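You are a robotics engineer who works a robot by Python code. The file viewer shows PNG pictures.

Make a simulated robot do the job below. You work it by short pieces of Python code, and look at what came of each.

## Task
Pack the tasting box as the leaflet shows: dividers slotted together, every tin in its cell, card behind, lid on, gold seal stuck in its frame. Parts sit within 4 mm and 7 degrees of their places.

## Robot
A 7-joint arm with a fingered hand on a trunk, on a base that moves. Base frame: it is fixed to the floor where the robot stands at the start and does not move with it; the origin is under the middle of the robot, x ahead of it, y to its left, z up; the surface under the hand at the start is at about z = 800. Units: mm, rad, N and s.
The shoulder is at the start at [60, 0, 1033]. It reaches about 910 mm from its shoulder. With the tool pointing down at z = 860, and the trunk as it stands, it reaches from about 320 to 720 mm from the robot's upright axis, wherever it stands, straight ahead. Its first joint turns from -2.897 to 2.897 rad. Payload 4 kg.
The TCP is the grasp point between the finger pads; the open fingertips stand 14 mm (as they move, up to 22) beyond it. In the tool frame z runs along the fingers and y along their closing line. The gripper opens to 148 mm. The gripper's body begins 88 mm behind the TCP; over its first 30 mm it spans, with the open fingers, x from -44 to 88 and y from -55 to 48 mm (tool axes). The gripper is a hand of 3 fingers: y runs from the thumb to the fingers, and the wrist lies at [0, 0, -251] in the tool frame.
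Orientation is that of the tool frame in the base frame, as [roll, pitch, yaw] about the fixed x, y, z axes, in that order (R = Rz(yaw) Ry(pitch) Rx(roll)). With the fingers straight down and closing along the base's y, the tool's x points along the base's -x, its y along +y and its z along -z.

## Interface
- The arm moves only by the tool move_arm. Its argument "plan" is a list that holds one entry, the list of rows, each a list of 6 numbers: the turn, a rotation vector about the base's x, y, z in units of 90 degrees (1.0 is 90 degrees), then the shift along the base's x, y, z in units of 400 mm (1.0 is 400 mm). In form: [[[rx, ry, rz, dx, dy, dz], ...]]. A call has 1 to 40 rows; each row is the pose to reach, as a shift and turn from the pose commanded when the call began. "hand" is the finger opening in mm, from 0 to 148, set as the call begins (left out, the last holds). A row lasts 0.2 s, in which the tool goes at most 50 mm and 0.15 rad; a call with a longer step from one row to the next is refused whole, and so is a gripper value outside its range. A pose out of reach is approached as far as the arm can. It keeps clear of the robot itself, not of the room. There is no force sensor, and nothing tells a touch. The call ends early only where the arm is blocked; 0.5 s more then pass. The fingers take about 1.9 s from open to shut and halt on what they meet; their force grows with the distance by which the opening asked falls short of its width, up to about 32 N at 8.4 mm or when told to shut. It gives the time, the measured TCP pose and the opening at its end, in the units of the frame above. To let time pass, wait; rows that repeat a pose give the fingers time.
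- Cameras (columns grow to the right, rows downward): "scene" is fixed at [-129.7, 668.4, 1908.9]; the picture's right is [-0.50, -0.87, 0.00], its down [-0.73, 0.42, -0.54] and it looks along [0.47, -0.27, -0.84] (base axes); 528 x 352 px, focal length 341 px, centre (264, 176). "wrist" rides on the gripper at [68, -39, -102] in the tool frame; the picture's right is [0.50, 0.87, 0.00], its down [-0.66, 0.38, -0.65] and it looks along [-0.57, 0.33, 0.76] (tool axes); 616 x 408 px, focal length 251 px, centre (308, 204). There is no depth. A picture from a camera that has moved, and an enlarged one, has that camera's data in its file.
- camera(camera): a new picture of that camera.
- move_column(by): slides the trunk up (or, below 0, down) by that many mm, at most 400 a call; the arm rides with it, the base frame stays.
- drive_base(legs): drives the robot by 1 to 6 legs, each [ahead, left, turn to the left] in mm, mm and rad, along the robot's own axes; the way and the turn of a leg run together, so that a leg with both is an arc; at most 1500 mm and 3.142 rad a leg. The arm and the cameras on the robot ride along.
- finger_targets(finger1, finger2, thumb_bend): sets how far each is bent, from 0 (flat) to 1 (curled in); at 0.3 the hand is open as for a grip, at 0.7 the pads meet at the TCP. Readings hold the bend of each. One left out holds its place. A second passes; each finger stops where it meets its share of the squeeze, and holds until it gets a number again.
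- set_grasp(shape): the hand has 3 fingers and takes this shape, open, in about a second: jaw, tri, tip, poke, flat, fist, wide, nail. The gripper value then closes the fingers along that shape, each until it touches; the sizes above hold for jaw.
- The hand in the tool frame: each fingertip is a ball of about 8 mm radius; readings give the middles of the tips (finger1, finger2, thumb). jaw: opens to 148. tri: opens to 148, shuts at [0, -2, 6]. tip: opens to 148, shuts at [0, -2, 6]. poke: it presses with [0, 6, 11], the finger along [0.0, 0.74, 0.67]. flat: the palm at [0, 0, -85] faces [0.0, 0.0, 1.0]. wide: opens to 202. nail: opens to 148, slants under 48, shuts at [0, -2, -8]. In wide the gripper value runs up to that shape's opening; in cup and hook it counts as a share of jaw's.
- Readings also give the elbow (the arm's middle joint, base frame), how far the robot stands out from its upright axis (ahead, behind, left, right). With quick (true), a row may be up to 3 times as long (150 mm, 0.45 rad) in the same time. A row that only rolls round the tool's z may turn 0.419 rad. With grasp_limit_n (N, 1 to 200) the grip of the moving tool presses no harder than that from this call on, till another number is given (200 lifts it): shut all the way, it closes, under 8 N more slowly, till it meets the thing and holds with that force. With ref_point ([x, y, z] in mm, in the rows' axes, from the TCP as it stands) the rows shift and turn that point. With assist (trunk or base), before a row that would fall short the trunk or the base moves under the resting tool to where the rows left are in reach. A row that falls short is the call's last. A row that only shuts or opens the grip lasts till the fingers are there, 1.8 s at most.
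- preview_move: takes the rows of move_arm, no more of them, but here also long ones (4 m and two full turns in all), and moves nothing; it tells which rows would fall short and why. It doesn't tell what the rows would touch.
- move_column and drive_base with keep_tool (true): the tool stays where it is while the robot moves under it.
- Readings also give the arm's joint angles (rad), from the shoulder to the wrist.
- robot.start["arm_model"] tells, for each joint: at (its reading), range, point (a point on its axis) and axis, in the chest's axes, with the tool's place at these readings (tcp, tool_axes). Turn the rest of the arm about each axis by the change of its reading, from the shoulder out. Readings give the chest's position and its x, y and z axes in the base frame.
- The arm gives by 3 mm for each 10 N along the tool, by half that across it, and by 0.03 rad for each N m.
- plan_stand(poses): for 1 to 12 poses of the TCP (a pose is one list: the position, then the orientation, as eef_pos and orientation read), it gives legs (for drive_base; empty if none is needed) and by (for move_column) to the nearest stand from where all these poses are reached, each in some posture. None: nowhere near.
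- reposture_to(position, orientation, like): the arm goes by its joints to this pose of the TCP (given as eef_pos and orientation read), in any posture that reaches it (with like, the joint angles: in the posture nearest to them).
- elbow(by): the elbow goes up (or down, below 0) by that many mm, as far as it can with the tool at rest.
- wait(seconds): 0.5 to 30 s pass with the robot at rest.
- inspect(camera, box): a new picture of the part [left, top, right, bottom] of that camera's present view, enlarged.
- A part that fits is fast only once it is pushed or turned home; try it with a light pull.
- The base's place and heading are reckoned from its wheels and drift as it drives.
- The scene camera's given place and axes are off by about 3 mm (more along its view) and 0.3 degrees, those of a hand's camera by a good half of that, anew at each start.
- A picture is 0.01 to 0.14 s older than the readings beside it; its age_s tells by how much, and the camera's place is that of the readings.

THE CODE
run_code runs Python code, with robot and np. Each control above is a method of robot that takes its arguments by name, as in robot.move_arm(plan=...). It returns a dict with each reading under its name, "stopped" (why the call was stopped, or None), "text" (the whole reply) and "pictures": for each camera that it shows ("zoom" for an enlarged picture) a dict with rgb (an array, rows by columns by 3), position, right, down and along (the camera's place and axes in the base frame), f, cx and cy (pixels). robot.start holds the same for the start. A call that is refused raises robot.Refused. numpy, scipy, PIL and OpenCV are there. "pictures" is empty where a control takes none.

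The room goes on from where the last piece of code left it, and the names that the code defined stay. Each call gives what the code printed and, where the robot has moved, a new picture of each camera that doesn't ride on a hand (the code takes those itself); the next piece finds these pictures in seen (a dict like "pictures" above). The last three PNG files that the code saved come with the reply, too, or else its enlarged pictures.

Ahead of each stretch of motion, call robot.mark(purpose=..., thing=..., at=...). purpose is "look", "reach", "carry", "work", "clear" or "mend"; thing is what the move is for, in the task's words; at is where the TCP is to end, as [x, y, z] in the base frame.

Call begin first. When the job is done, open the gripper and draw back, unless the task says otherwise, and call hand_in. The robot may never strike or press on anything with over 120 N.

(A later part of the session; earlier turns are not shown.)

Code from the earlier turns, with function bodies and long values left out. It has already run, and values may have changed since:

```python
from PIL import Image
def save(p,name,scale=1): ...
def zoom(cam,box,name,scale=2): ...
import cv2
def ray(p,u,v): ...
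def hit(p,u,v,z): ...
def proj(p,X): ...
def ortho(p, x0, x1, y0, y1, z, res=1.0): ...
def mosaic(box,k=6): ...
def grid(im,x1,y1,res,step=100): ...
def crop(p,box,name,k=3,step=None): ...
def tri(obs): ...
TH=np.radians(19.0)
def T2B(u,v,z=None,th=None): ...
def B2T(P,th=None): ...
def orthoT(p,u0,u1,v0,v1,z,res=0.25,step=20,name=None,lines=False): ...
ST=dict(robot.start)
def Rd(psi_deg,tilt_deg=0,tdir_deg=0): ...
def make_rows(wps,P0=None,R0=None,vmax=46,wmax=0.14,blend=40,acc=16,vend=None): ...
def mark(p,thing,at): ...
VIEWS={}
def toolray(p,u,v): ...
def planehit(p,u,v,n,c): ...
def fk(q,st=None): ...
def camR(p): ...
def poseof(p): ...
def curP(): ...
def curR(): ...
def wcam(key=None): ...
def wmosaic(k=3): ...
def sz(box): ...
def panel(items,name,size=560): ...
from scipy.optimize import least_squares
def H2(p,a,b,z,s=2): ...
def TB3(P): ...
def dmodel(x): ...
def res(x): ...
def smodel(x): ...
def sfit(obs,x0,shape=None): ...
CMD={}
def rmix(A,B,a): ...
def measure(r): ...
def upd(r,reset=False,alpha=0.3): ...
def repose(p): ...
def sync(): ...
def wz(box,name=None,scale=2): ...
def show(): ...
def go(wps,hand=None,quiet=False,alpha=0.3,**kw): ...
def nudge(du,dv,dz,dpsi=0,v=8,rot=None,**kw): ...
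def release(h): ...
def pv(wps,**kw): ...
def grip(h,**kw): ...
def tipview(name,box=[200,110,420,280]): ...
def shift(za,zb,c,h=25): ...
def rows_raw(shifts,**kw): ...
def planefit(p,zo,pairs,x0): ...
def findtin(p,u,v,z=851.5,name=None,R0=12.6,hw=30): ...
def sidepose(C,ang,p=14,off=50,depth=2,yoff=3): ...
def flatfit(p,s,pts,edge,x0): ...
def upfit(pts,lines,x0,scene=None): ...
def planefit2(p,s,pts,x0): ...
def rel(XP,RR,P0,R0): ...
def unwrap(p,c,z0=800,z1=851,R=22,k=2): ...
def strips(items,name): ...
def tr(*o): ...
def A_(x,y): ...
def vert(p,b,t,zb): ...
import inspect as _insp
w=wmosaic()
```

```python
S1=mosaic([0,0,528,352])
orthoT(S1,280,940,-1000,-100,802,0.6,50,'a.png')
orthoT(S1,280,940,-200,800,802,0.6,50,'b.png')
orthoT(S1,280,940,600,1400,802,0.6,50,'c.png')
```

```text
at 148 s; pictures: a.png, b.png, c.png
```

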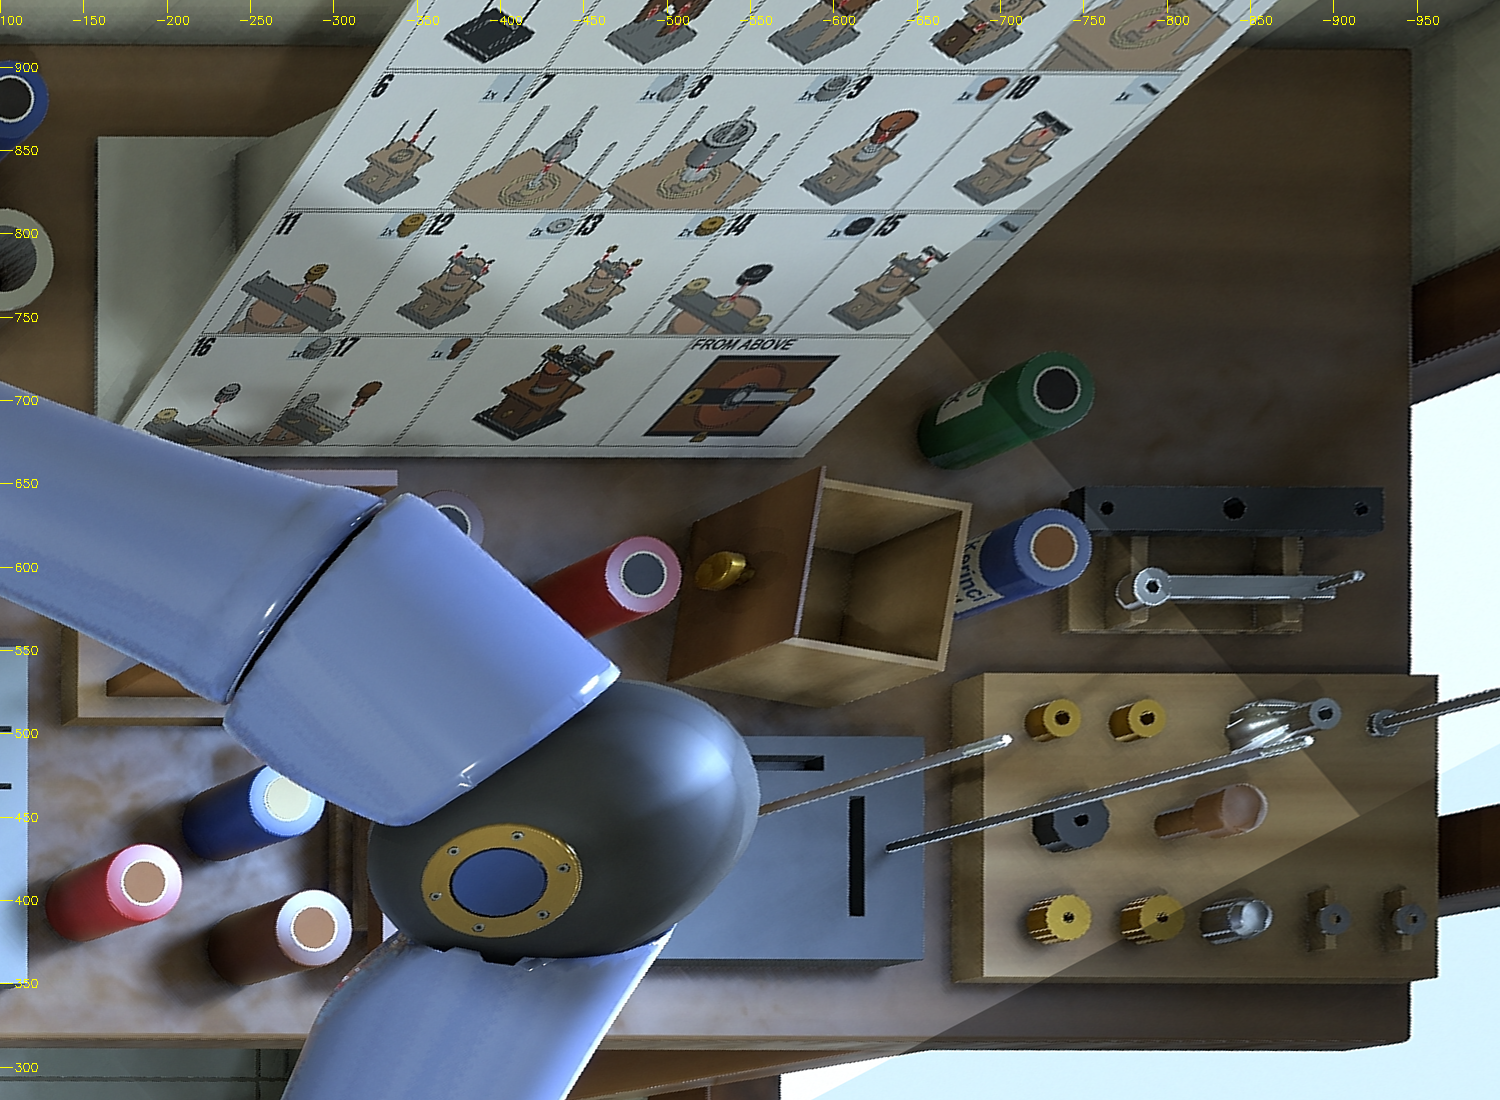

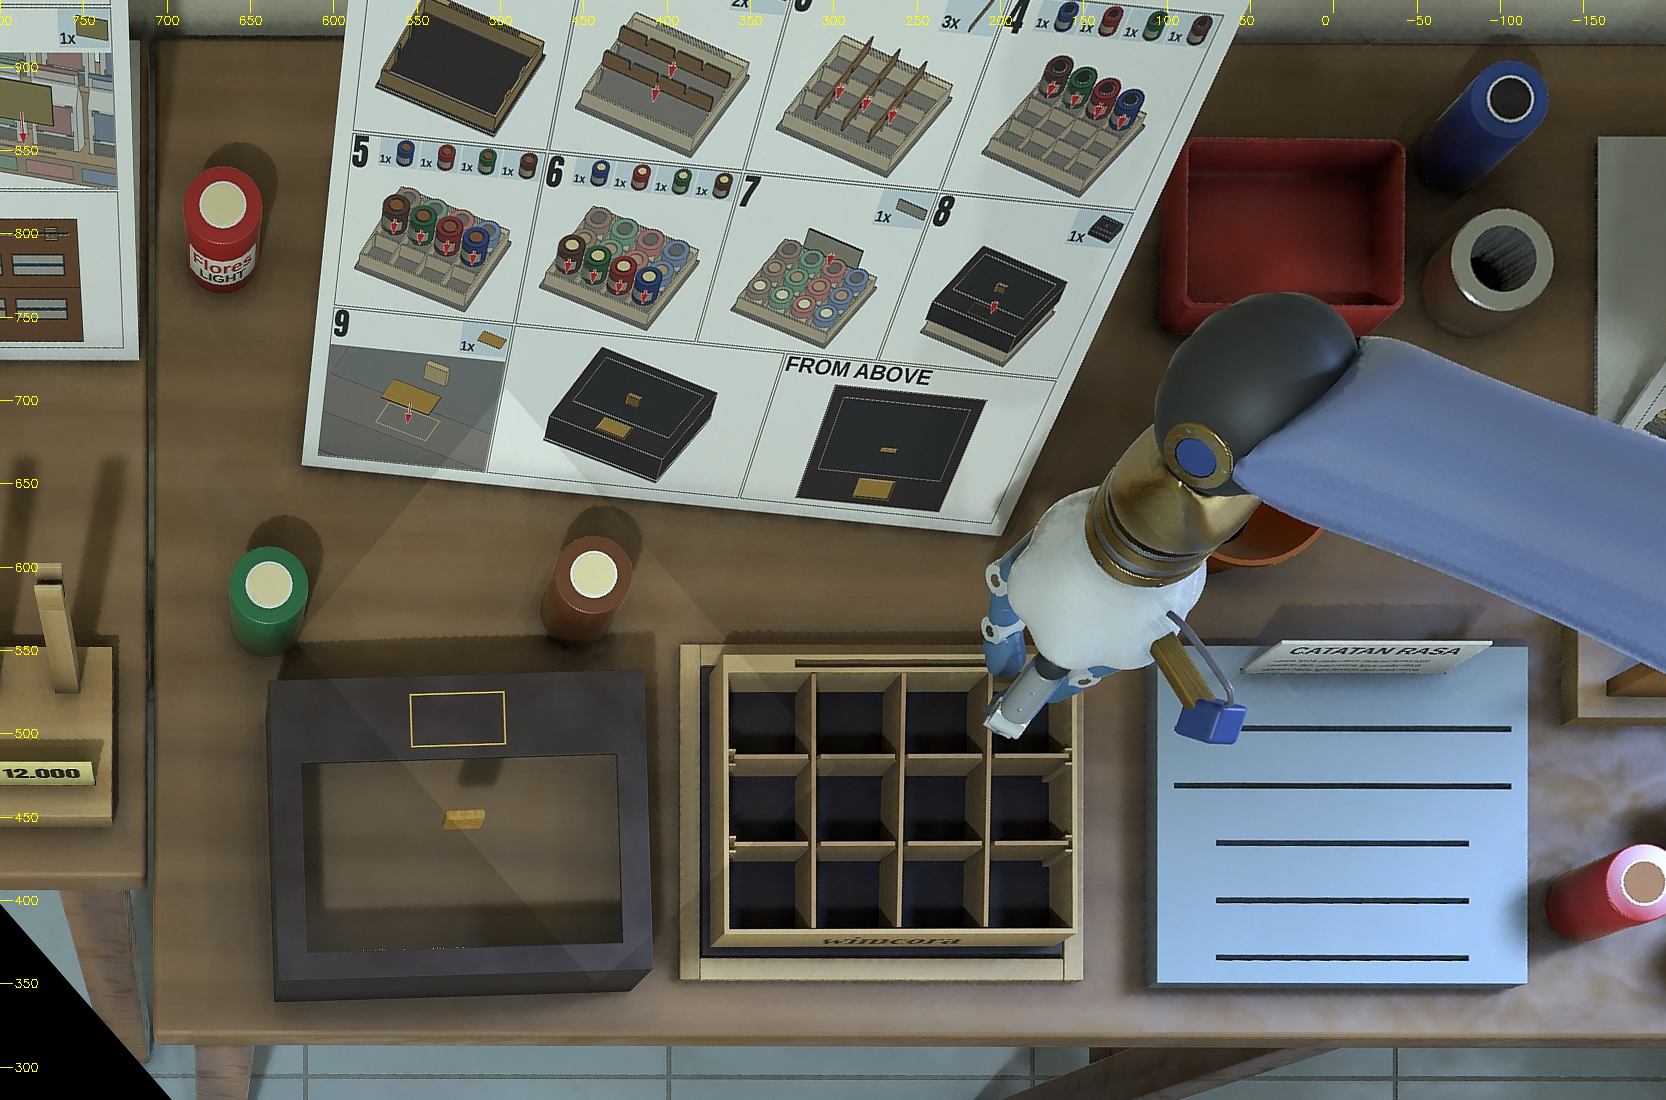

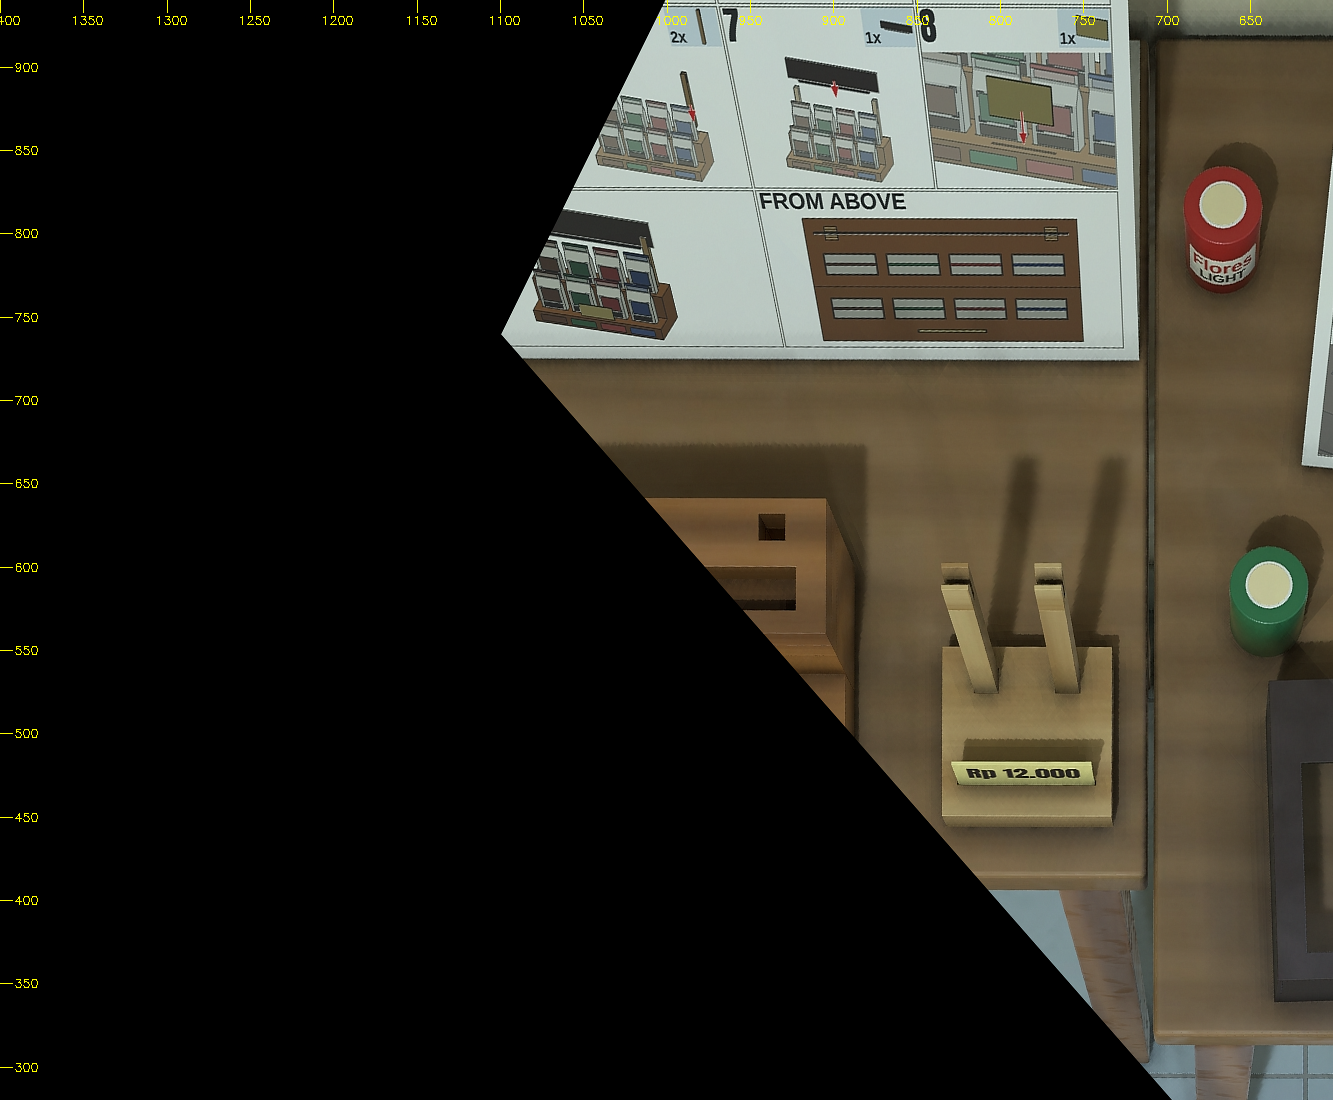

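```python
Image.fromarray(S1['rgb'][130*6:352*6,280*6:528*6]).save('a.png')
print(ST['stands out'],ST['chest position'],ST['trunk travel left (down, up)'],ST['robot x, y, heading'])
orthoT(S1,-300,450,-450,450,800,0.75,50,'b.png')
print(robot.plan_stand(poses=[list(T2B(845.5,-71.4,843))+list(Rd(-6).as_euler('xyz')), list(T2B(496,196,850))+list(Rd(177).as_euler('xyz'))])['text'])
```

```text
[461.0, 285.0, 449.0, 261.0] [0.2, 0.2, 1032.7] [-468.0, 122.0] [3.8, -0.2, -0.002]
legs: [[225.0, 300.0, 0.0], [0.0, 0.0, 0.262]]
by: -200.0
at 148 s; pictures: scene, a.png, b.png
```

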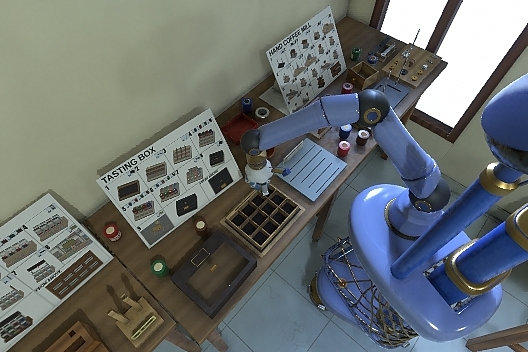

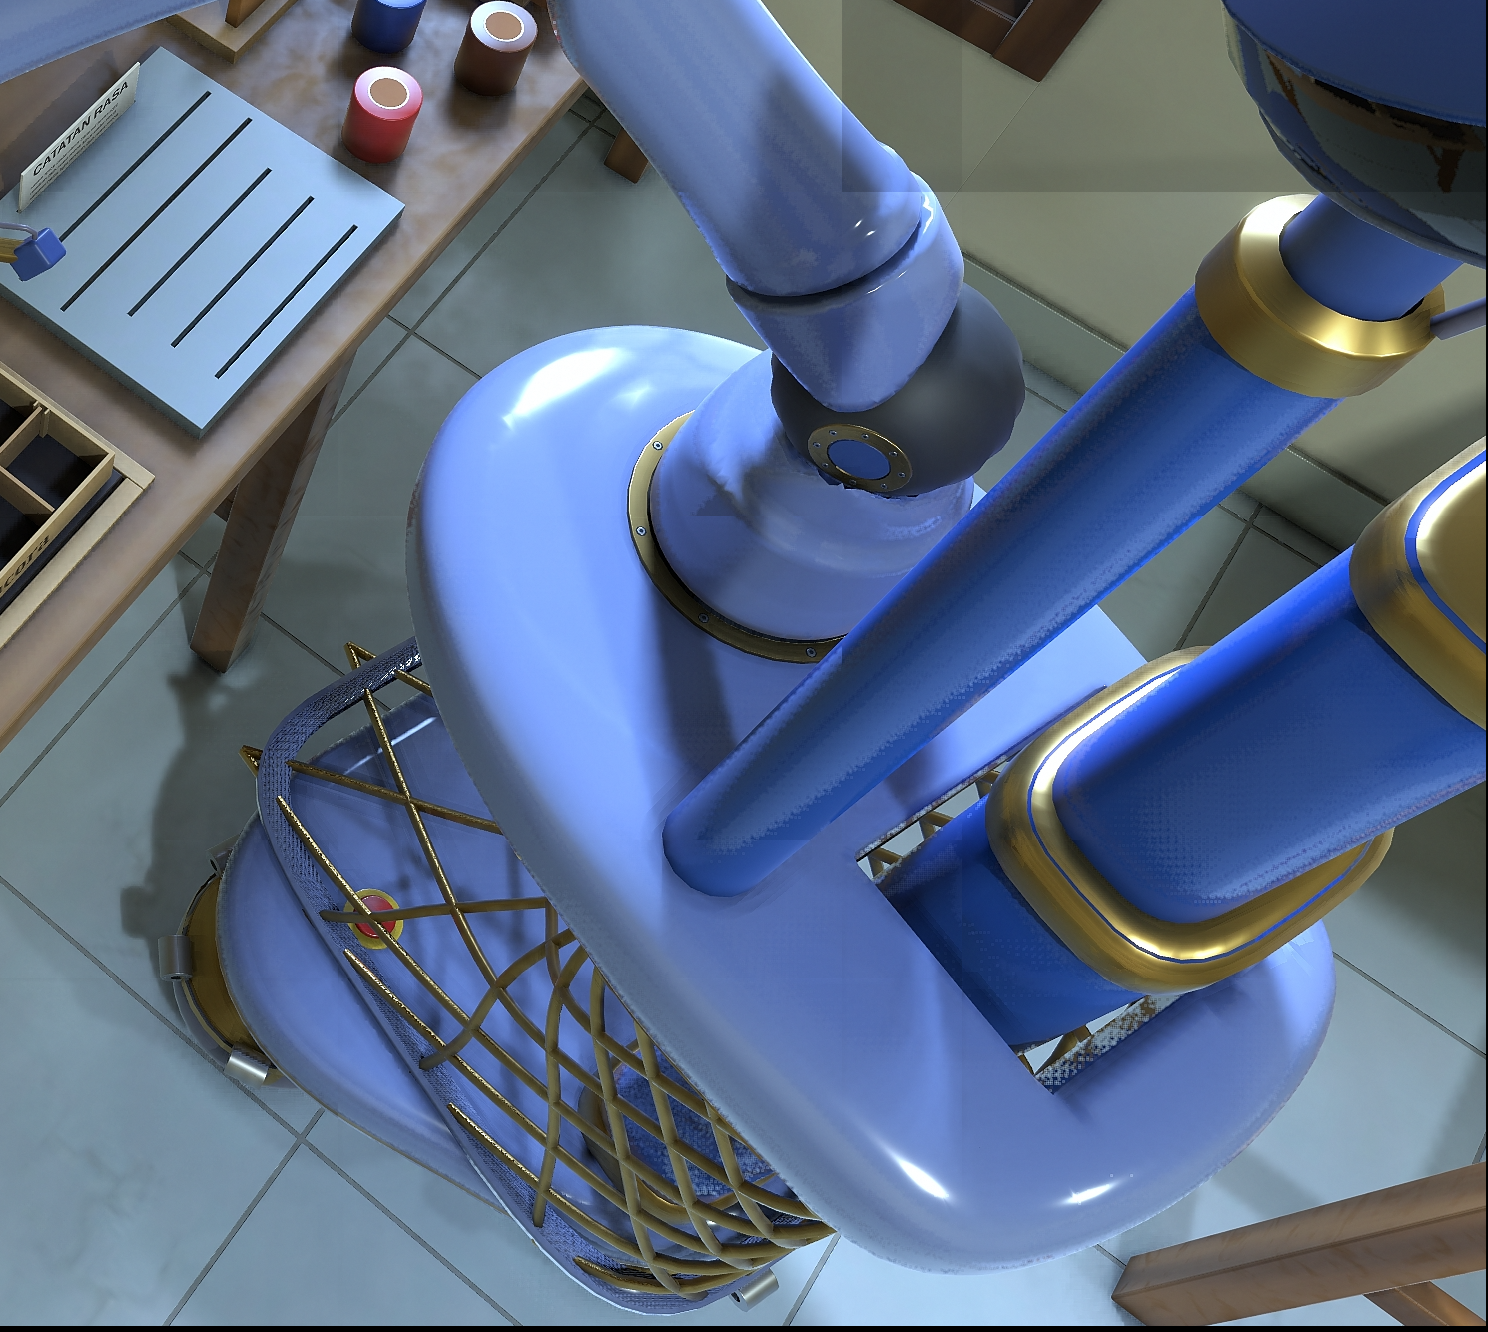

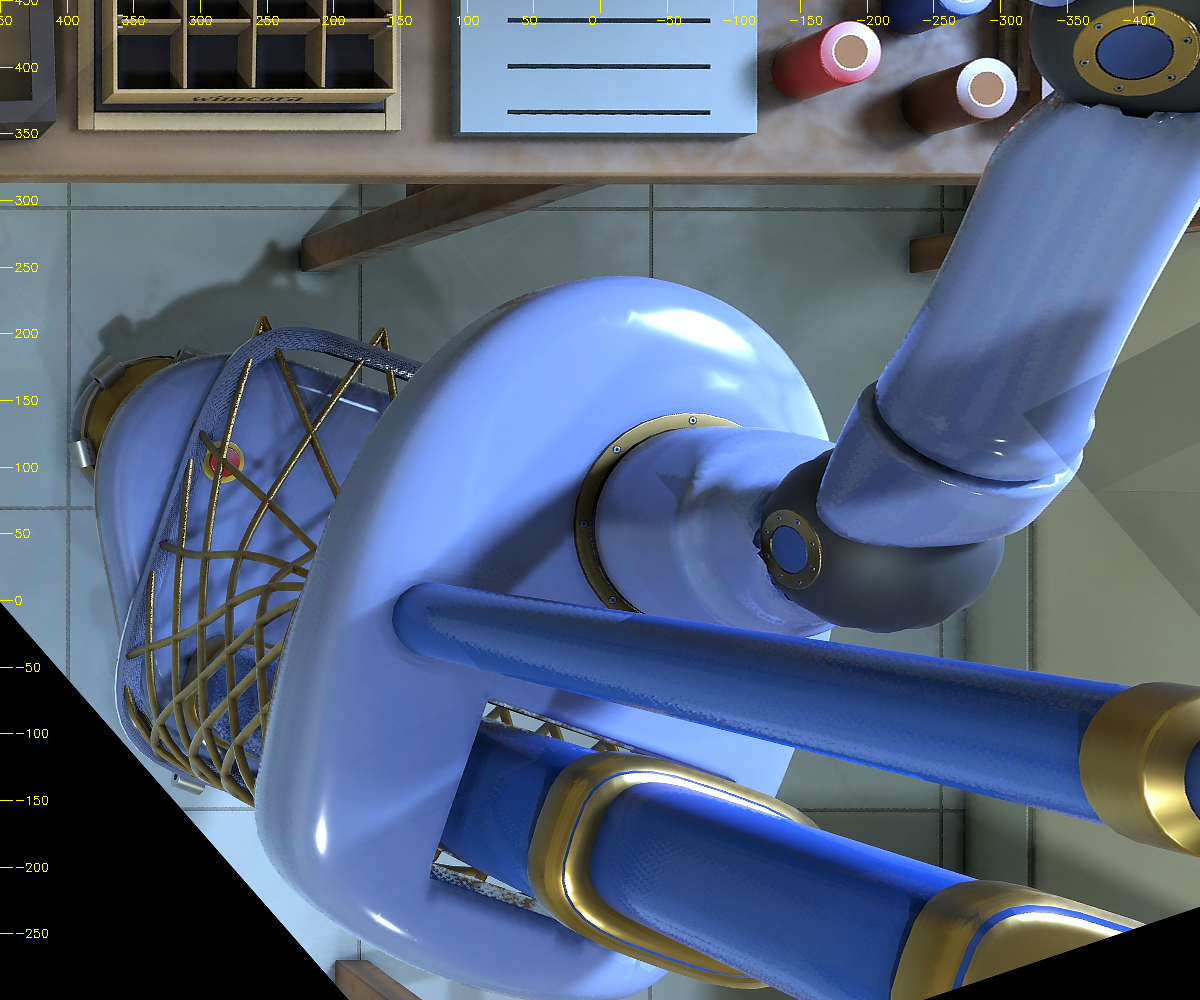

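```python
def drive(du,dv,turn=0,**kw):
    x,y,h=ST['robot x, y, heading']; d=T2B(du,dv,0)[:2]
    c,s=np.cos(h),np.sin(h); leg=[float(c*d[0]+s*d[1]),float(-s*d[0]+c*d[1]),float(turn)]
    r=robot.drive_base(legs=[leg],**kw); upd(r,reset=True)
    x,y,h=ST['robot x, y, heading']; print('stand T',B2T(np.array([x,y,0]))[:2].round(1),'heading',np.degrees(h-TH).round(2),'stop',r['stopped']); show(); return r
mark('reach','dark blue tin',T2B(843,-71,847))
drive(46,0)
r=pv([(T2B(600,140,945),Rd(85),40),(T2B(700,50,945),Rd(65,5,-5),40),(T2B(815,-65,915),Rd(-6,19,-5),30),(T2B(842,-71,890),Rd(-6,19,-5),20),(T2B(842.6,-71.2,847.5),Rd(-6,19,-5),10)])
```

```text
stand T [45.8 -0.2] heading -18.83 stop None
t 149.4 T [542.3 224.9 893.2] err [0. 0. 0.] psi 88.73 zaxisT [-0.0713 -0.0654 -0.9953] open 12.5 q [-0.471, 0.721, 0.579, 1.468, -0.415, 1.178, -0.742] stop None
24 rows; every row is in reach
fingertips at the last pose, as now bent (base frame): [[827.0, 221.0, 844.0], [833.0, 197.0, 844.0], [810.0, 205.0, 837.0]]
at 149 s; pictures: scene
```

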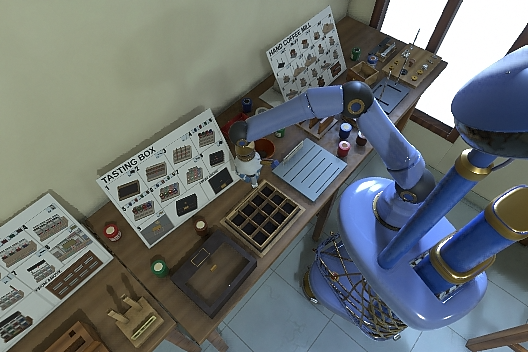

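```python
for t in (12,14,16,18):
    print(t); pv([(T2B(700,50,945),Rd(65,5,-5),40),(T2B(815,-65,905),Rd(-6,t+1,-5),30),(T2B(843,-71,880),Rd(-6,t,-5),20),(T2B(843,-71.2,846),Rd(-6,t,-5),10)])
go([(T2B(590,160,940),Rd(88),40),(T2B(700,55,945),Rd(72,4,-5),40)],hand=62,grasp_limit_n=8)
w=wmosaic(); save(w,'a.png',1); VIEWS['db1']=w
```

```text
12
23 rows; would fall short: row 18, 19, 20, 21, 22, 23 (row 18: the arm is stretched; short by 19.0 mm and 0.0 rad; no clear posture reaches the last pose from here; it does with the base 100.0 mm ahead and 0.0 to the left; it does with the tool turned by [0.436, -0.279, 0.07] rad about the base axes; with assist the robot looks for a place from which the rows are in reach)
fingertips at the last pose, as now bent (base frame): [[827.0, 221.0, 841.0], [833.0, 197.0, 841.0], [810.0, 204.0, 837.0]]
14
23 rows; would fall short: row 18, 19, 20, 21, 22, 23 (row 18: the arm is stretched; short by 8.0 mm and 0.0 rad; no clear posture reaches the last pose from here; it does with the base 100.0 mm ahead and 0.0 to the left; it does with the tool turned by [0.436, -0.279, 0.087] rad about the base axes; with assist the robot looks for a place from which the rows are in reach)
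fingertips at the last pose, as now bent (base frame): [[827.0, 221.0, 841.0], [833.0, 198.0, 841.0], [810.0, 204.0, 836.0]]
16
23 rows; would fall short: row 19, 20, 21, 22, 23 (row 19: the arm is stretched; short by 15.0 mm and 0.0 rad; no clear posture reaches the last pose from here; it does with the base 100.0 mm ahead and 0.0 to the left; it does with the tool turned by [0.052, -0.262, 0.0] rad about the base axes; with assist the robot looks for a place from which the rows are in reach)
fingertips at the last pose, as now bent (base frame): [[827.0, 221.0, 842.0], [833.0, 198.0, 842.0], [810.0, 204.0, 836.0]]
18
23 rows; would fall short: row 20, 21, 22, 23 (row 20: the arm is stretched; short by 11.0 mm and 0.0 rad; the last pose is in reach with the trunk moved by 50.0 mm; with assist the robot looks for a place from which the rows are in reach)
fingertips at the last pose, as now bent (base frame): [[827.0, 221.0, 842.0], [834.0, 198.0, 842.0], [810.0, 205.0, 835.0]]
t 151.6 T [699.6  54.5 943.5] err [-0.5 -0.6 -1.9] psi 72.35 zaxisT [ 0.0659 -0.0059 -0.9978] open 61.3 q [-0.222, 0.831, 0.482, 1.049, -0.387, 1.278, -0.937] stop None
at 152 s; pictures: scene, a.png
```

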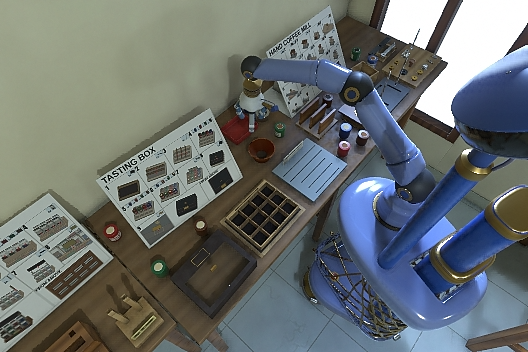

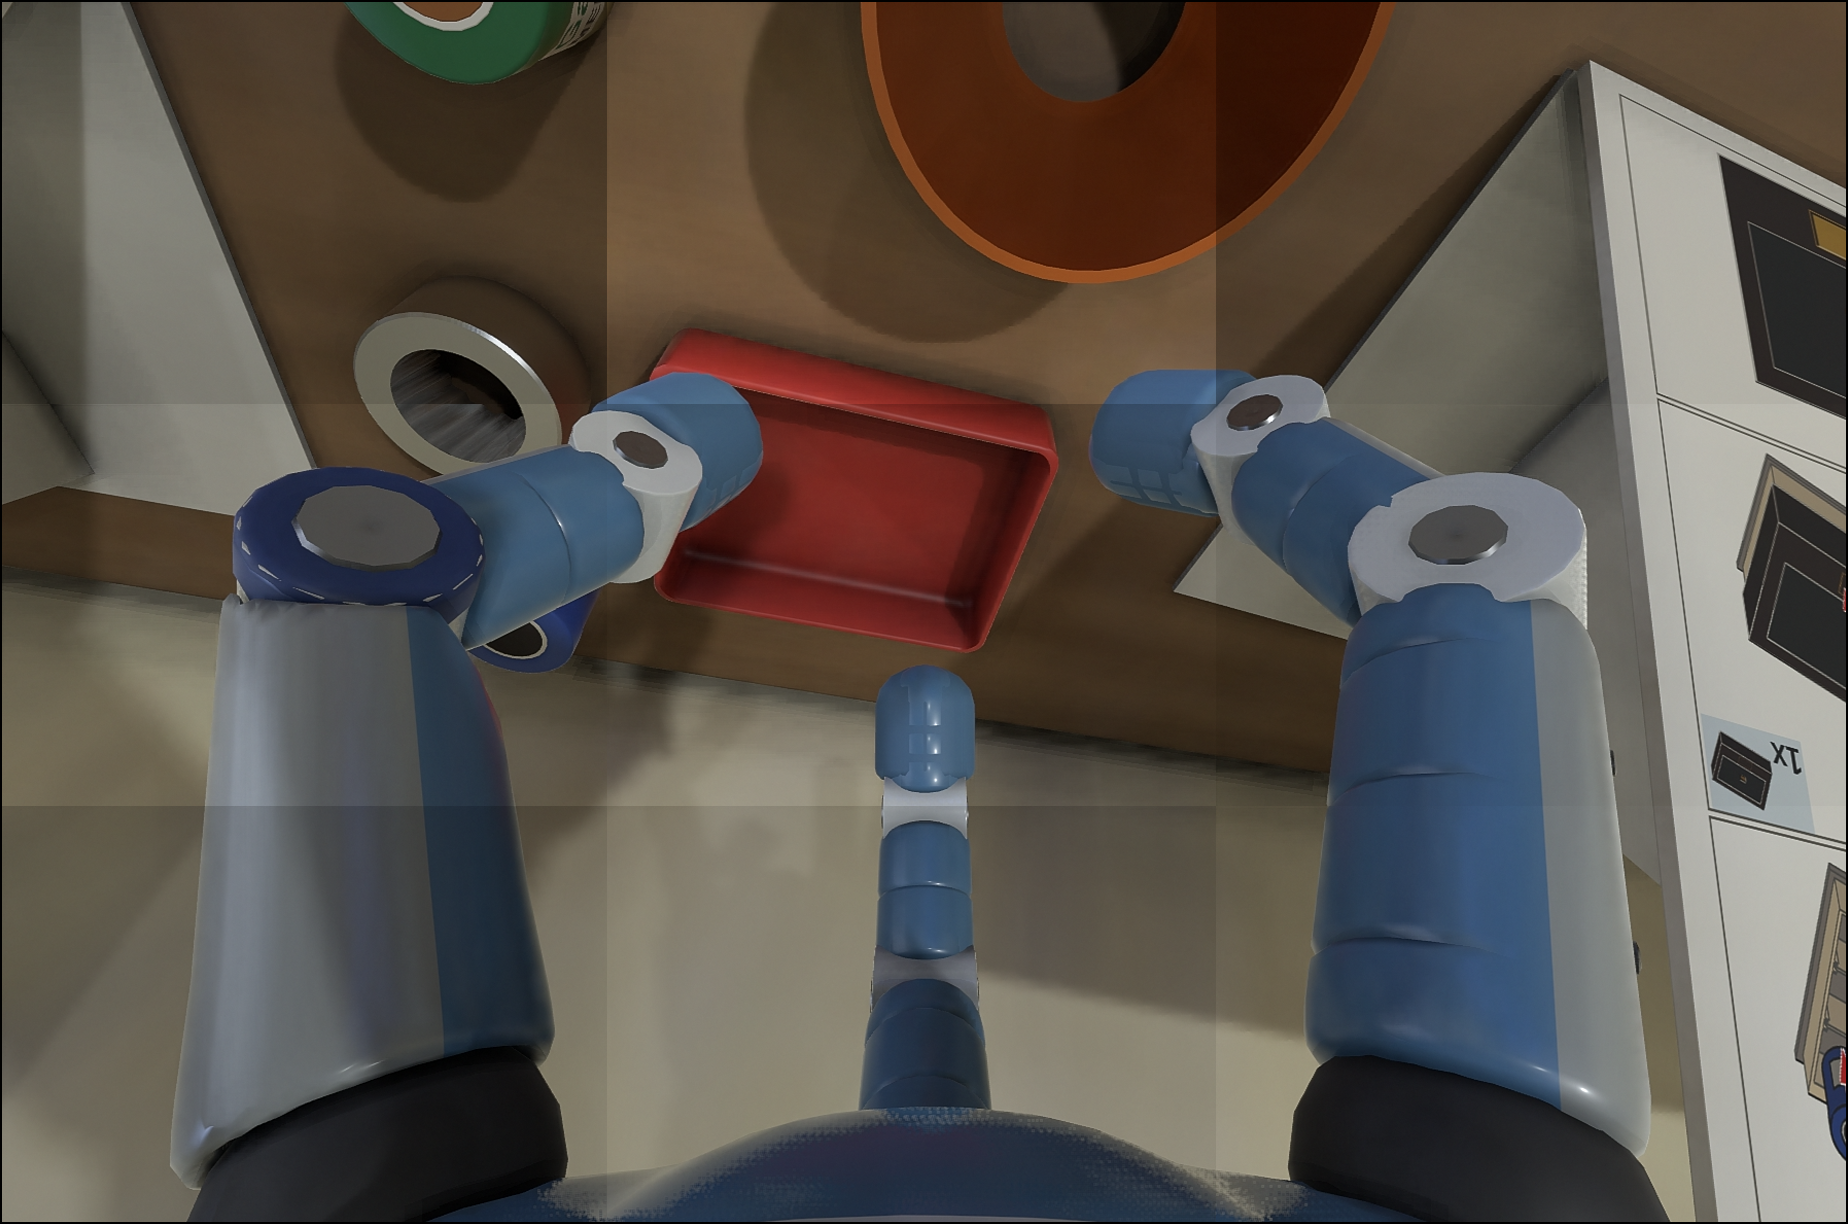

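```python
wps=[(T2B(800,-55,920),Rd(5,17,-5),40),(T2B(838,-71,888),Rd(-6,19.5,-5),25)]
r=pv(wps+[(T2B(843,-71.2,847),Rd(-6,19,-5),10)])
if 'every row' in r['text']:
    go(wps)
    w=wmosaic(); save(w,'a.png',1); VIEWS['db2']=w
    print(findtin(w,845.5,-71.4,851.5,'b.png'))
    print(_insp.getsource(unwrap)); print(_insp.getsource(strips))
```

```text
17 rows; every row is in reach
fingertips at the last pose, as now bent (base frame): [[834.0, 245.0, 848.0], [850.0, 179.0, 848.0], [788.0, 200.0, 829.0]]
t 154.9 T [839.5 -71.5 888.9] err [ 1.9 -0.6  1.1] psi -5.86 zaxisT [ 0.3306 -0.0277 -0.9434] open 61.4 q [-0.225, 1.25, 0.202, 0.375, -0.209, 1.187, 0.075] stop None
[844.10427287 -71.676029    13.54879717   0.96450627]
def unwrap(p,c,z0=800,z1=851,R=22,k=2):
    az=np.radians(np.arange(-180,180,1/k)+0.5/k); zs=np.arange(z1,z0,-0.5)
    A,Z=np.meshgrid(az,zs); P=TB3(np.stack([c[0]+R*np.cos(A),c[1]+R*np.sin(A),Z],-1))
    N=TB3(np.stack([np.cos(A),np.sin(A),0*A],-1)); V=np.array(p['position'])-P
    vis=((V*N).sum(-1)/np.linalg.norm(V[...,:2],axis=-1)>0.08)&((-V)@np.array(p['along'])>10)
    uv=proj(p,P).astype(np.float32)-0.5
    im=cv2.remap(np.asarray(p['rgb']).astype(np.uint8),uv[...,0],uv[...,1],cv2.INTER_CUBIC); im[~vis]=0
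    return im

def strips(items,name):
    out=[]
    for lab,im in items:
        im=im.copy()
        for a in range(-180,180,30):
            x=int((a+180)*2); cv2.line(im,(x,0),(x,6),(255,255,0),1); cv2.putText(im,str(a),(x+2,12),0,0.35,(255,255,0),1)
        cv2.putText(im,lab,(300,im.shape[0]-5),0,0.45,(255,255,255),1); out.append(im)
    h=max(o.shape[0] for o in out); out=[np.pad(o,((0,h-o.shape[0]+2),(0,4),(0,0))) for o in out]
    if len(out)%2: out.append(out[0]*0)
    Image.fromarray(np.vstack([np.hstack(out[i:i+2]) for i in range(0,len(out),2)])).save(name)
at 155 s; pictures: scene, a.png, b.png
```

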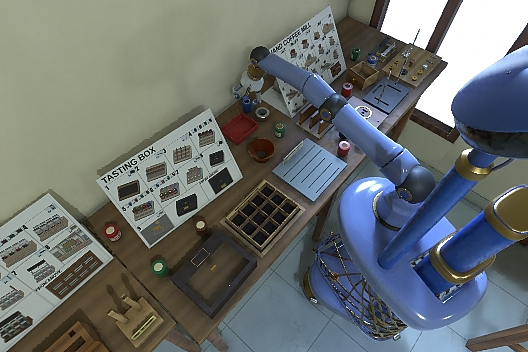

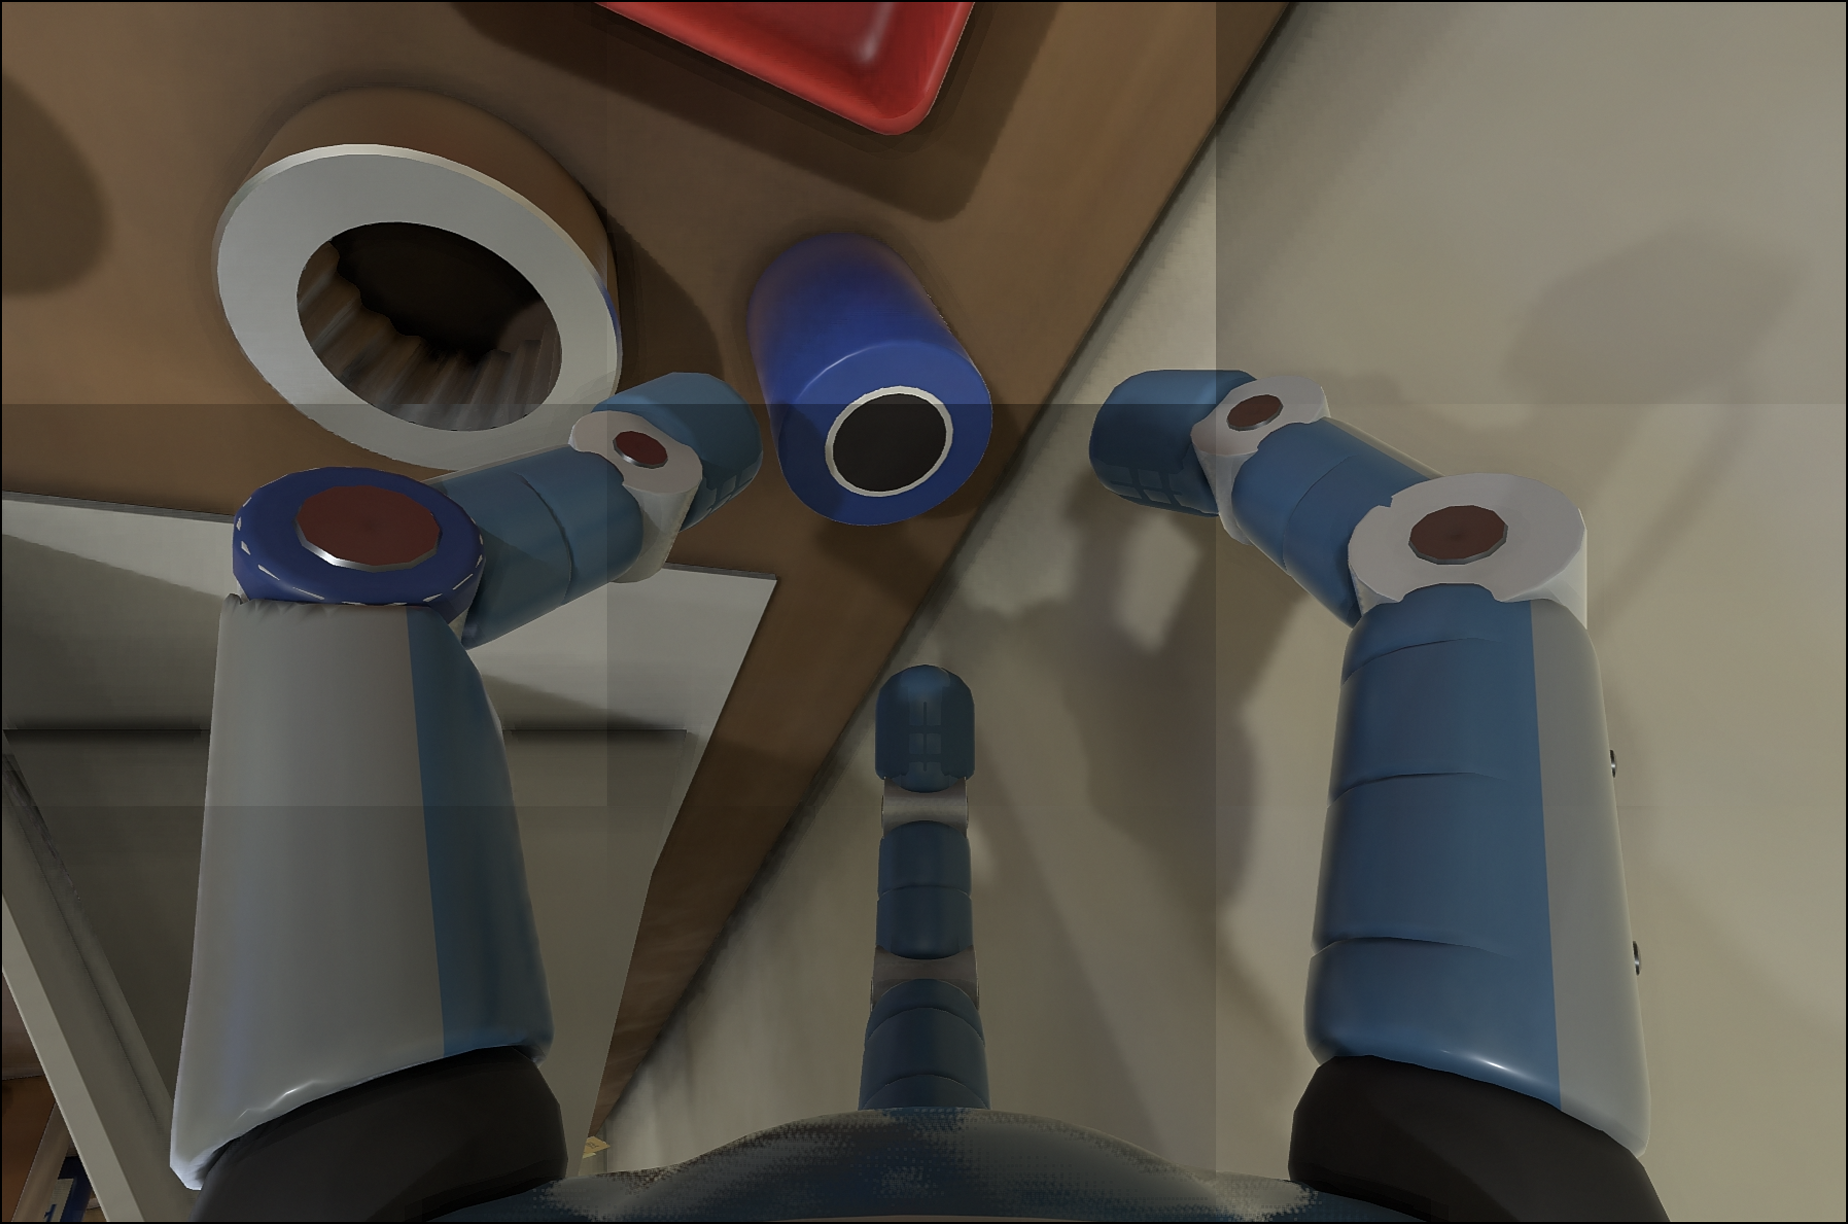

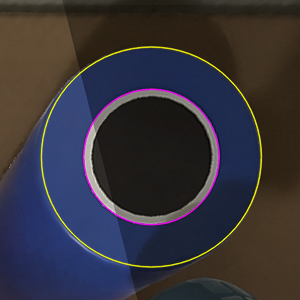

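```python
p=wz([168,360,232,402],'a.png',2); VIEWS['seal1']=p
for z in (800,810,830,850): print(z,H2(w,597,1147,z,1))
strips([('db',unwrap(w,(844.1,-71.7)))],'b.png')
```

```text
800 [  918.71 -1032.47   800.  ]
810 [ 910.43 -972.45  810.  ]
830 [ 893.85 -852.42  830.  ]
850 [ 877.28 -732.39  850.  ]
at 155 s; pictures: a.png, b.png
```

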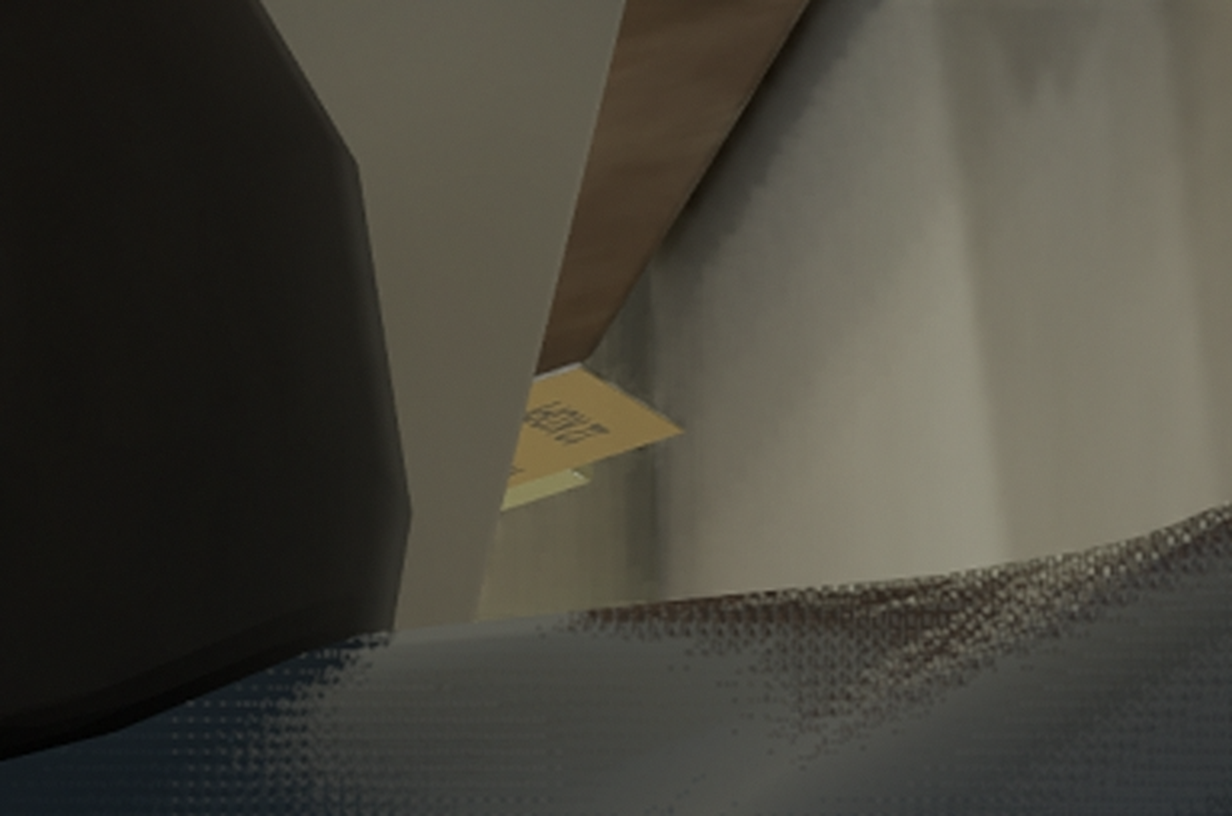

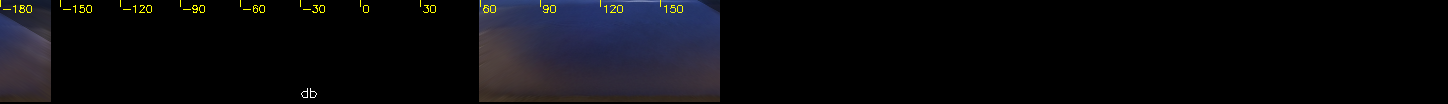

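```python
go([(T2B(840,-71,868),Rd(-6,19.2,-5),14),(T2B(840.3,-71,847.3),Rd(-6,19,-5),10)])
w=wz([150,60,470,290],'a.png',1)
print(np.array([B2T(np.array(t)) for t in ST['fingertips']]) if not isinstance(ST['fingertips'],dict) else ST['fingertips'])
print(findtin(w,844,-71.4,852,'b.png'))
```

```text
t 156.2 T [841.  -71.2 846.1] err [ 0.8 -0.2 -1.5] psi -5.85 zaxisT [ 0.3301 -0.0282 -0.9435] open 61.4 q [-0.216, 1.26, 0.195, 0.487, -0.211, 1.066, 0.089] stop None
[[ 38.89761906   6.3839824    6.5       ]
 [-25.57427344  29.85258009   6.5       ]
 [-12.88938033 -37.12632321   5.6       ]]
[844.39312018 -71.00520768  13.53411724   0.96507984]
at 156 s; pictures: scene, a.png, b.png
```

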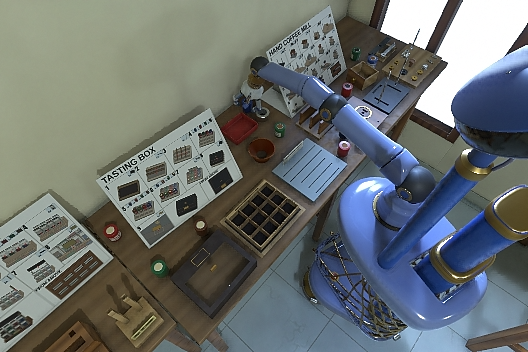

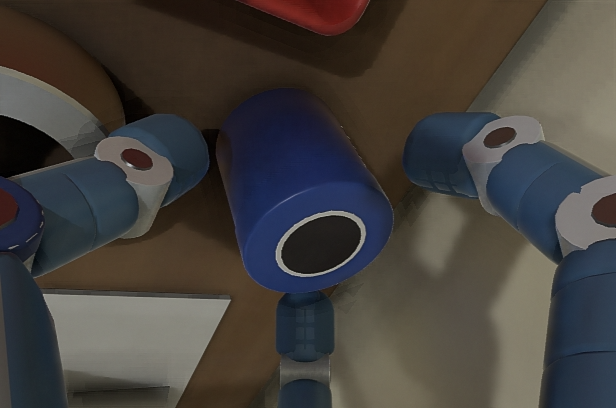

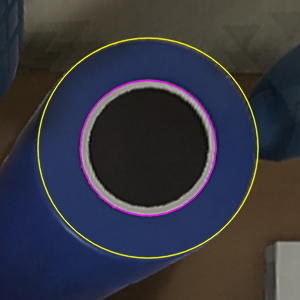

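```python
grip(30,grasp_limit_n=8)
w=wz([150,60,470,290],'a.png',1); VIEWS['db3']=w
c0=findtin(w,844,-71.4,852); print(c0)
Pg,Rg=curP(),curR()
mark('carry','dark blue tin',T2B(496,196,862))
go([(CMD['P']+T2B(-4,0,45),None,18),(T2B(790,-45,930),Rd(10,19,11),25)])
w=wz([150,60,470,290],'b.png',1); VIEWS['db4']=w
print(ST['opening'],ST['fingertips'])
```

```text
opening 44.2 tips [[23.6, 13.9, 4.6], [-26.1, 14.0, 4.3], [0.2, -27.6, 4.5]] stop None
[843.08622428 -71.40270667  13.90112798   0.93599099]
t 159.6 T [790.4 -44.8 929.8] err [ 0.5  0.2 -0.3] psi 10.05 zaxisT [ 0.3192  0.0618 -0.9457] open 44.2 q [-0.133, 0.916, 0.295, 0.923, -0.182, 1.005, -0.155] stop None
44.2 [[23.6, 13.9, 4.6], [-26.1, 14.0, 4.3], [0.2, -27.6, 4.5]]
at 160 s; pictures: scene, a.png, b.png
```

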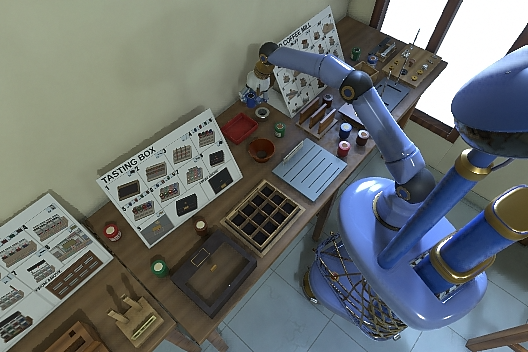

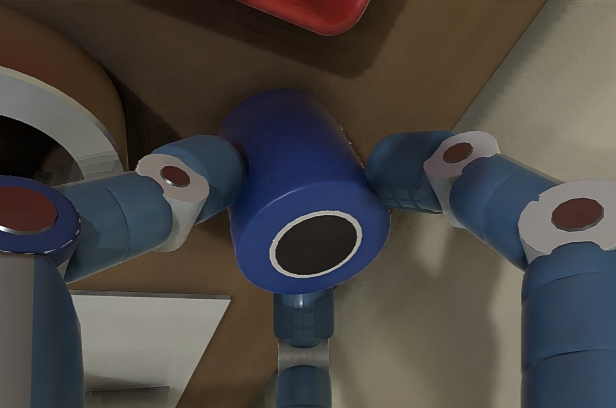

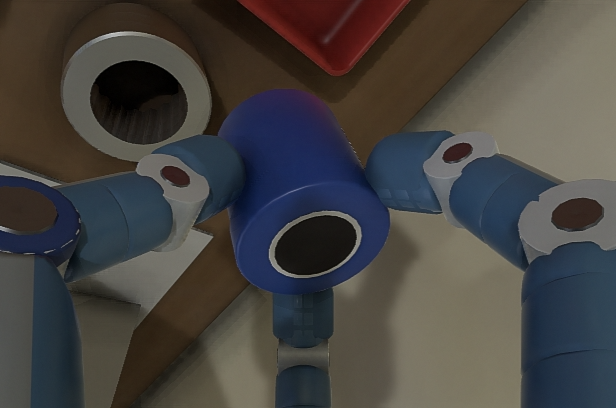

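```python
def tin_contours(p,c,a,H=51.3,R=22.0,Rr=13.5):
    a=a/np.linalg.norm(a); cam=np.array(p['position']); d=cam-c; e1=d-(d@a)*a; D=np.linalg.norm(e1); e1/=D; e2=np.cross(a,e1)
    t=np.linspace(0,2*np.pi,60,endpoint=False); ring=c+Rr*(np.outer(np.cos(t),e1)+np.outer(np.sin(t),e2)); ringT=-np.outer(np.sin(t),e1)+np.outer(np.cos(t),e2)
    tm=np.arccos(min(R/D,0.99)); t=np.linspace(-tm*0.85,tm*0.85,40); bot=c-a*(H-0.6)+(R-0.2)*(np.outer(np.cos(t),e1)+np.outer(np.sin(t),e2)); botT=-np.outer(np.sin(t),e1)+np.outer(np.cos(t),e2)
    s=np.linspace(26,H-4,10); sides=np.vstack([c-np.outer(s,a)+R*(np.cos(tm)*e1+sg*np.sin(tm)*e2) for sg in(1,-1)]); sT=np.tile(a,(20,1))
    return np.vstack([ring,bot,sides]),np.vstack([ringT,botT,sT])
def tinpose(p,c,a,name=None,rng=(7,4,2.5),Rr=13.5):
    """c: middle of the top, a: axis (up), base frame; refined on the ring, the bottom arc and the sides"""
    im=cv2.GaussianBlur(np.asarray(p['rgb']).astype(np.float32),(0,0),0.8); lg=np.log(im+12); c=np.array(c,float); a=np.array(a,float)/np.linalg.norm(a)
    k=p['f']/480
    for rg in rng:
        X,T=tin_contours(p,c,a,Rr=Rr); U=proj(p,X); Tn=proj(p,X+T*0.1)-U; N=np.c_[Tn[:,1],-Tn[:,0]]; N/=np.linalg.norm(N,axis=1)[:,None]
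        out=np.sign(((U-proj(p,c))*N).sum(1)); N[:60]*=out[:60,None]
        s=np.arange(-rg*k,rg*k+.01,0.25); Q=(U[:,None]+s[None,:,None]*N[:,None]-0.5).astype(np.float32)
        def smp(I,off): return cv2.remap(I,(Q[...,0]+off*N[:,None,0]).astype(np.float32),(Q[...,1]+off*N[:,None,1]).astype(np.float32),cv2.INTER_LINEAR)
        G=np.linalg.norm(smp(lg,0.8)-smp(lg,-0.8),axis=2); mn=im.min(2); G[:60]=((smp(mn,-0.8)-smp(mn,0.8))/60)[:60]
        j=G.argmax(1); g=G.max(1); E=U+s[j][:,None]*N; W=np.clip(g/0.12,0,1)*(j>0)*(j<len(s)-1)
        b1=np.cross(a,[1,0,0]); b1/=np.linalg.norm(b1); b2=np.cross(a,b1)
        def f(x):
            X2,_=tin_contours(p,c+x[:3],a+x[3]*b1+x[4]*b2,Rr=Rr); return ((proj(p,X2)-E)*N).sum(1)*W
        r=least_squares(f,np.zeros(5),loss='soft_l1',f_scale=0.4*k,x_scale=[1,1,1,.02,.02]); c=c+r.x[:3]; a=a+r.x[3]*b1+r.x[4]*b2; a/=np.linalg.norm(a)
    if name:
        o=cv2.resize(np.asarray(p['rgb']).astype(np.uint8),None,fx=2,fy=2,interpolation=cv2.INTER_CUBIC)
        for q in proj(p,tin_contours(p,c,a,Rr=Rr)[0]): cv2.circle(o,tuple((q*2).round().astype(int)),1,(255,255,0),-1)
        Image.fromarray(o).save(name)
    tinpose.res=np.median(np.abs(r.fun[W>0.3]))
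    return c,a
c,a=tinpose(VIEWS['db2'],T2B(844.1,-71.7,851.5),[0,0,1]); print('standing',B2T(c).round(1),B2T(a).round(3),tinpose.res)
w=VIEWS['db3']; c,a=tinpose(w,T2B(843,-71.4,853),[0,0,1],'a.png'); print('gripped',B2T(c).round(1),B2T(a).round(3),tinpose.res)
ct,at=Rg.inv().apply(c-Pg),Rg.inv().apply(a); print(ct,at)
w=VIEWS['db4']; c,a=tinpose(w,curP()+curR().apply(ct),curR().apply(at),'b.png'); print('lifted',B2T(c).round(1),B2T(a).round(3),tinpose.res)
ct,at=curR().inv().apply(c-curP()),curR().inv().apply(a); print(ct,at)
```

```text
standing [844.2 -71.7 851.4] [-0.012  0.015  1.   ] 0.400151295098368
gripped [842.9 -71.3 852.1] [-0.053  0.019  0.998] 0.2753565867480251
[ 0.06969596  3.78612723 -4.94468064] [ 0.01924919  0.27919896 -0.96004032]
lifted [792.1 -44.5 935.9] [-0.057 -0.002  0.998] 0.28483061601792253
[ 0.07782373  3.59376933 -5.18457455] [ 0.01304606  0.27140874 -0.96237576]
at 160 s; pictures: a.png, b.png
```

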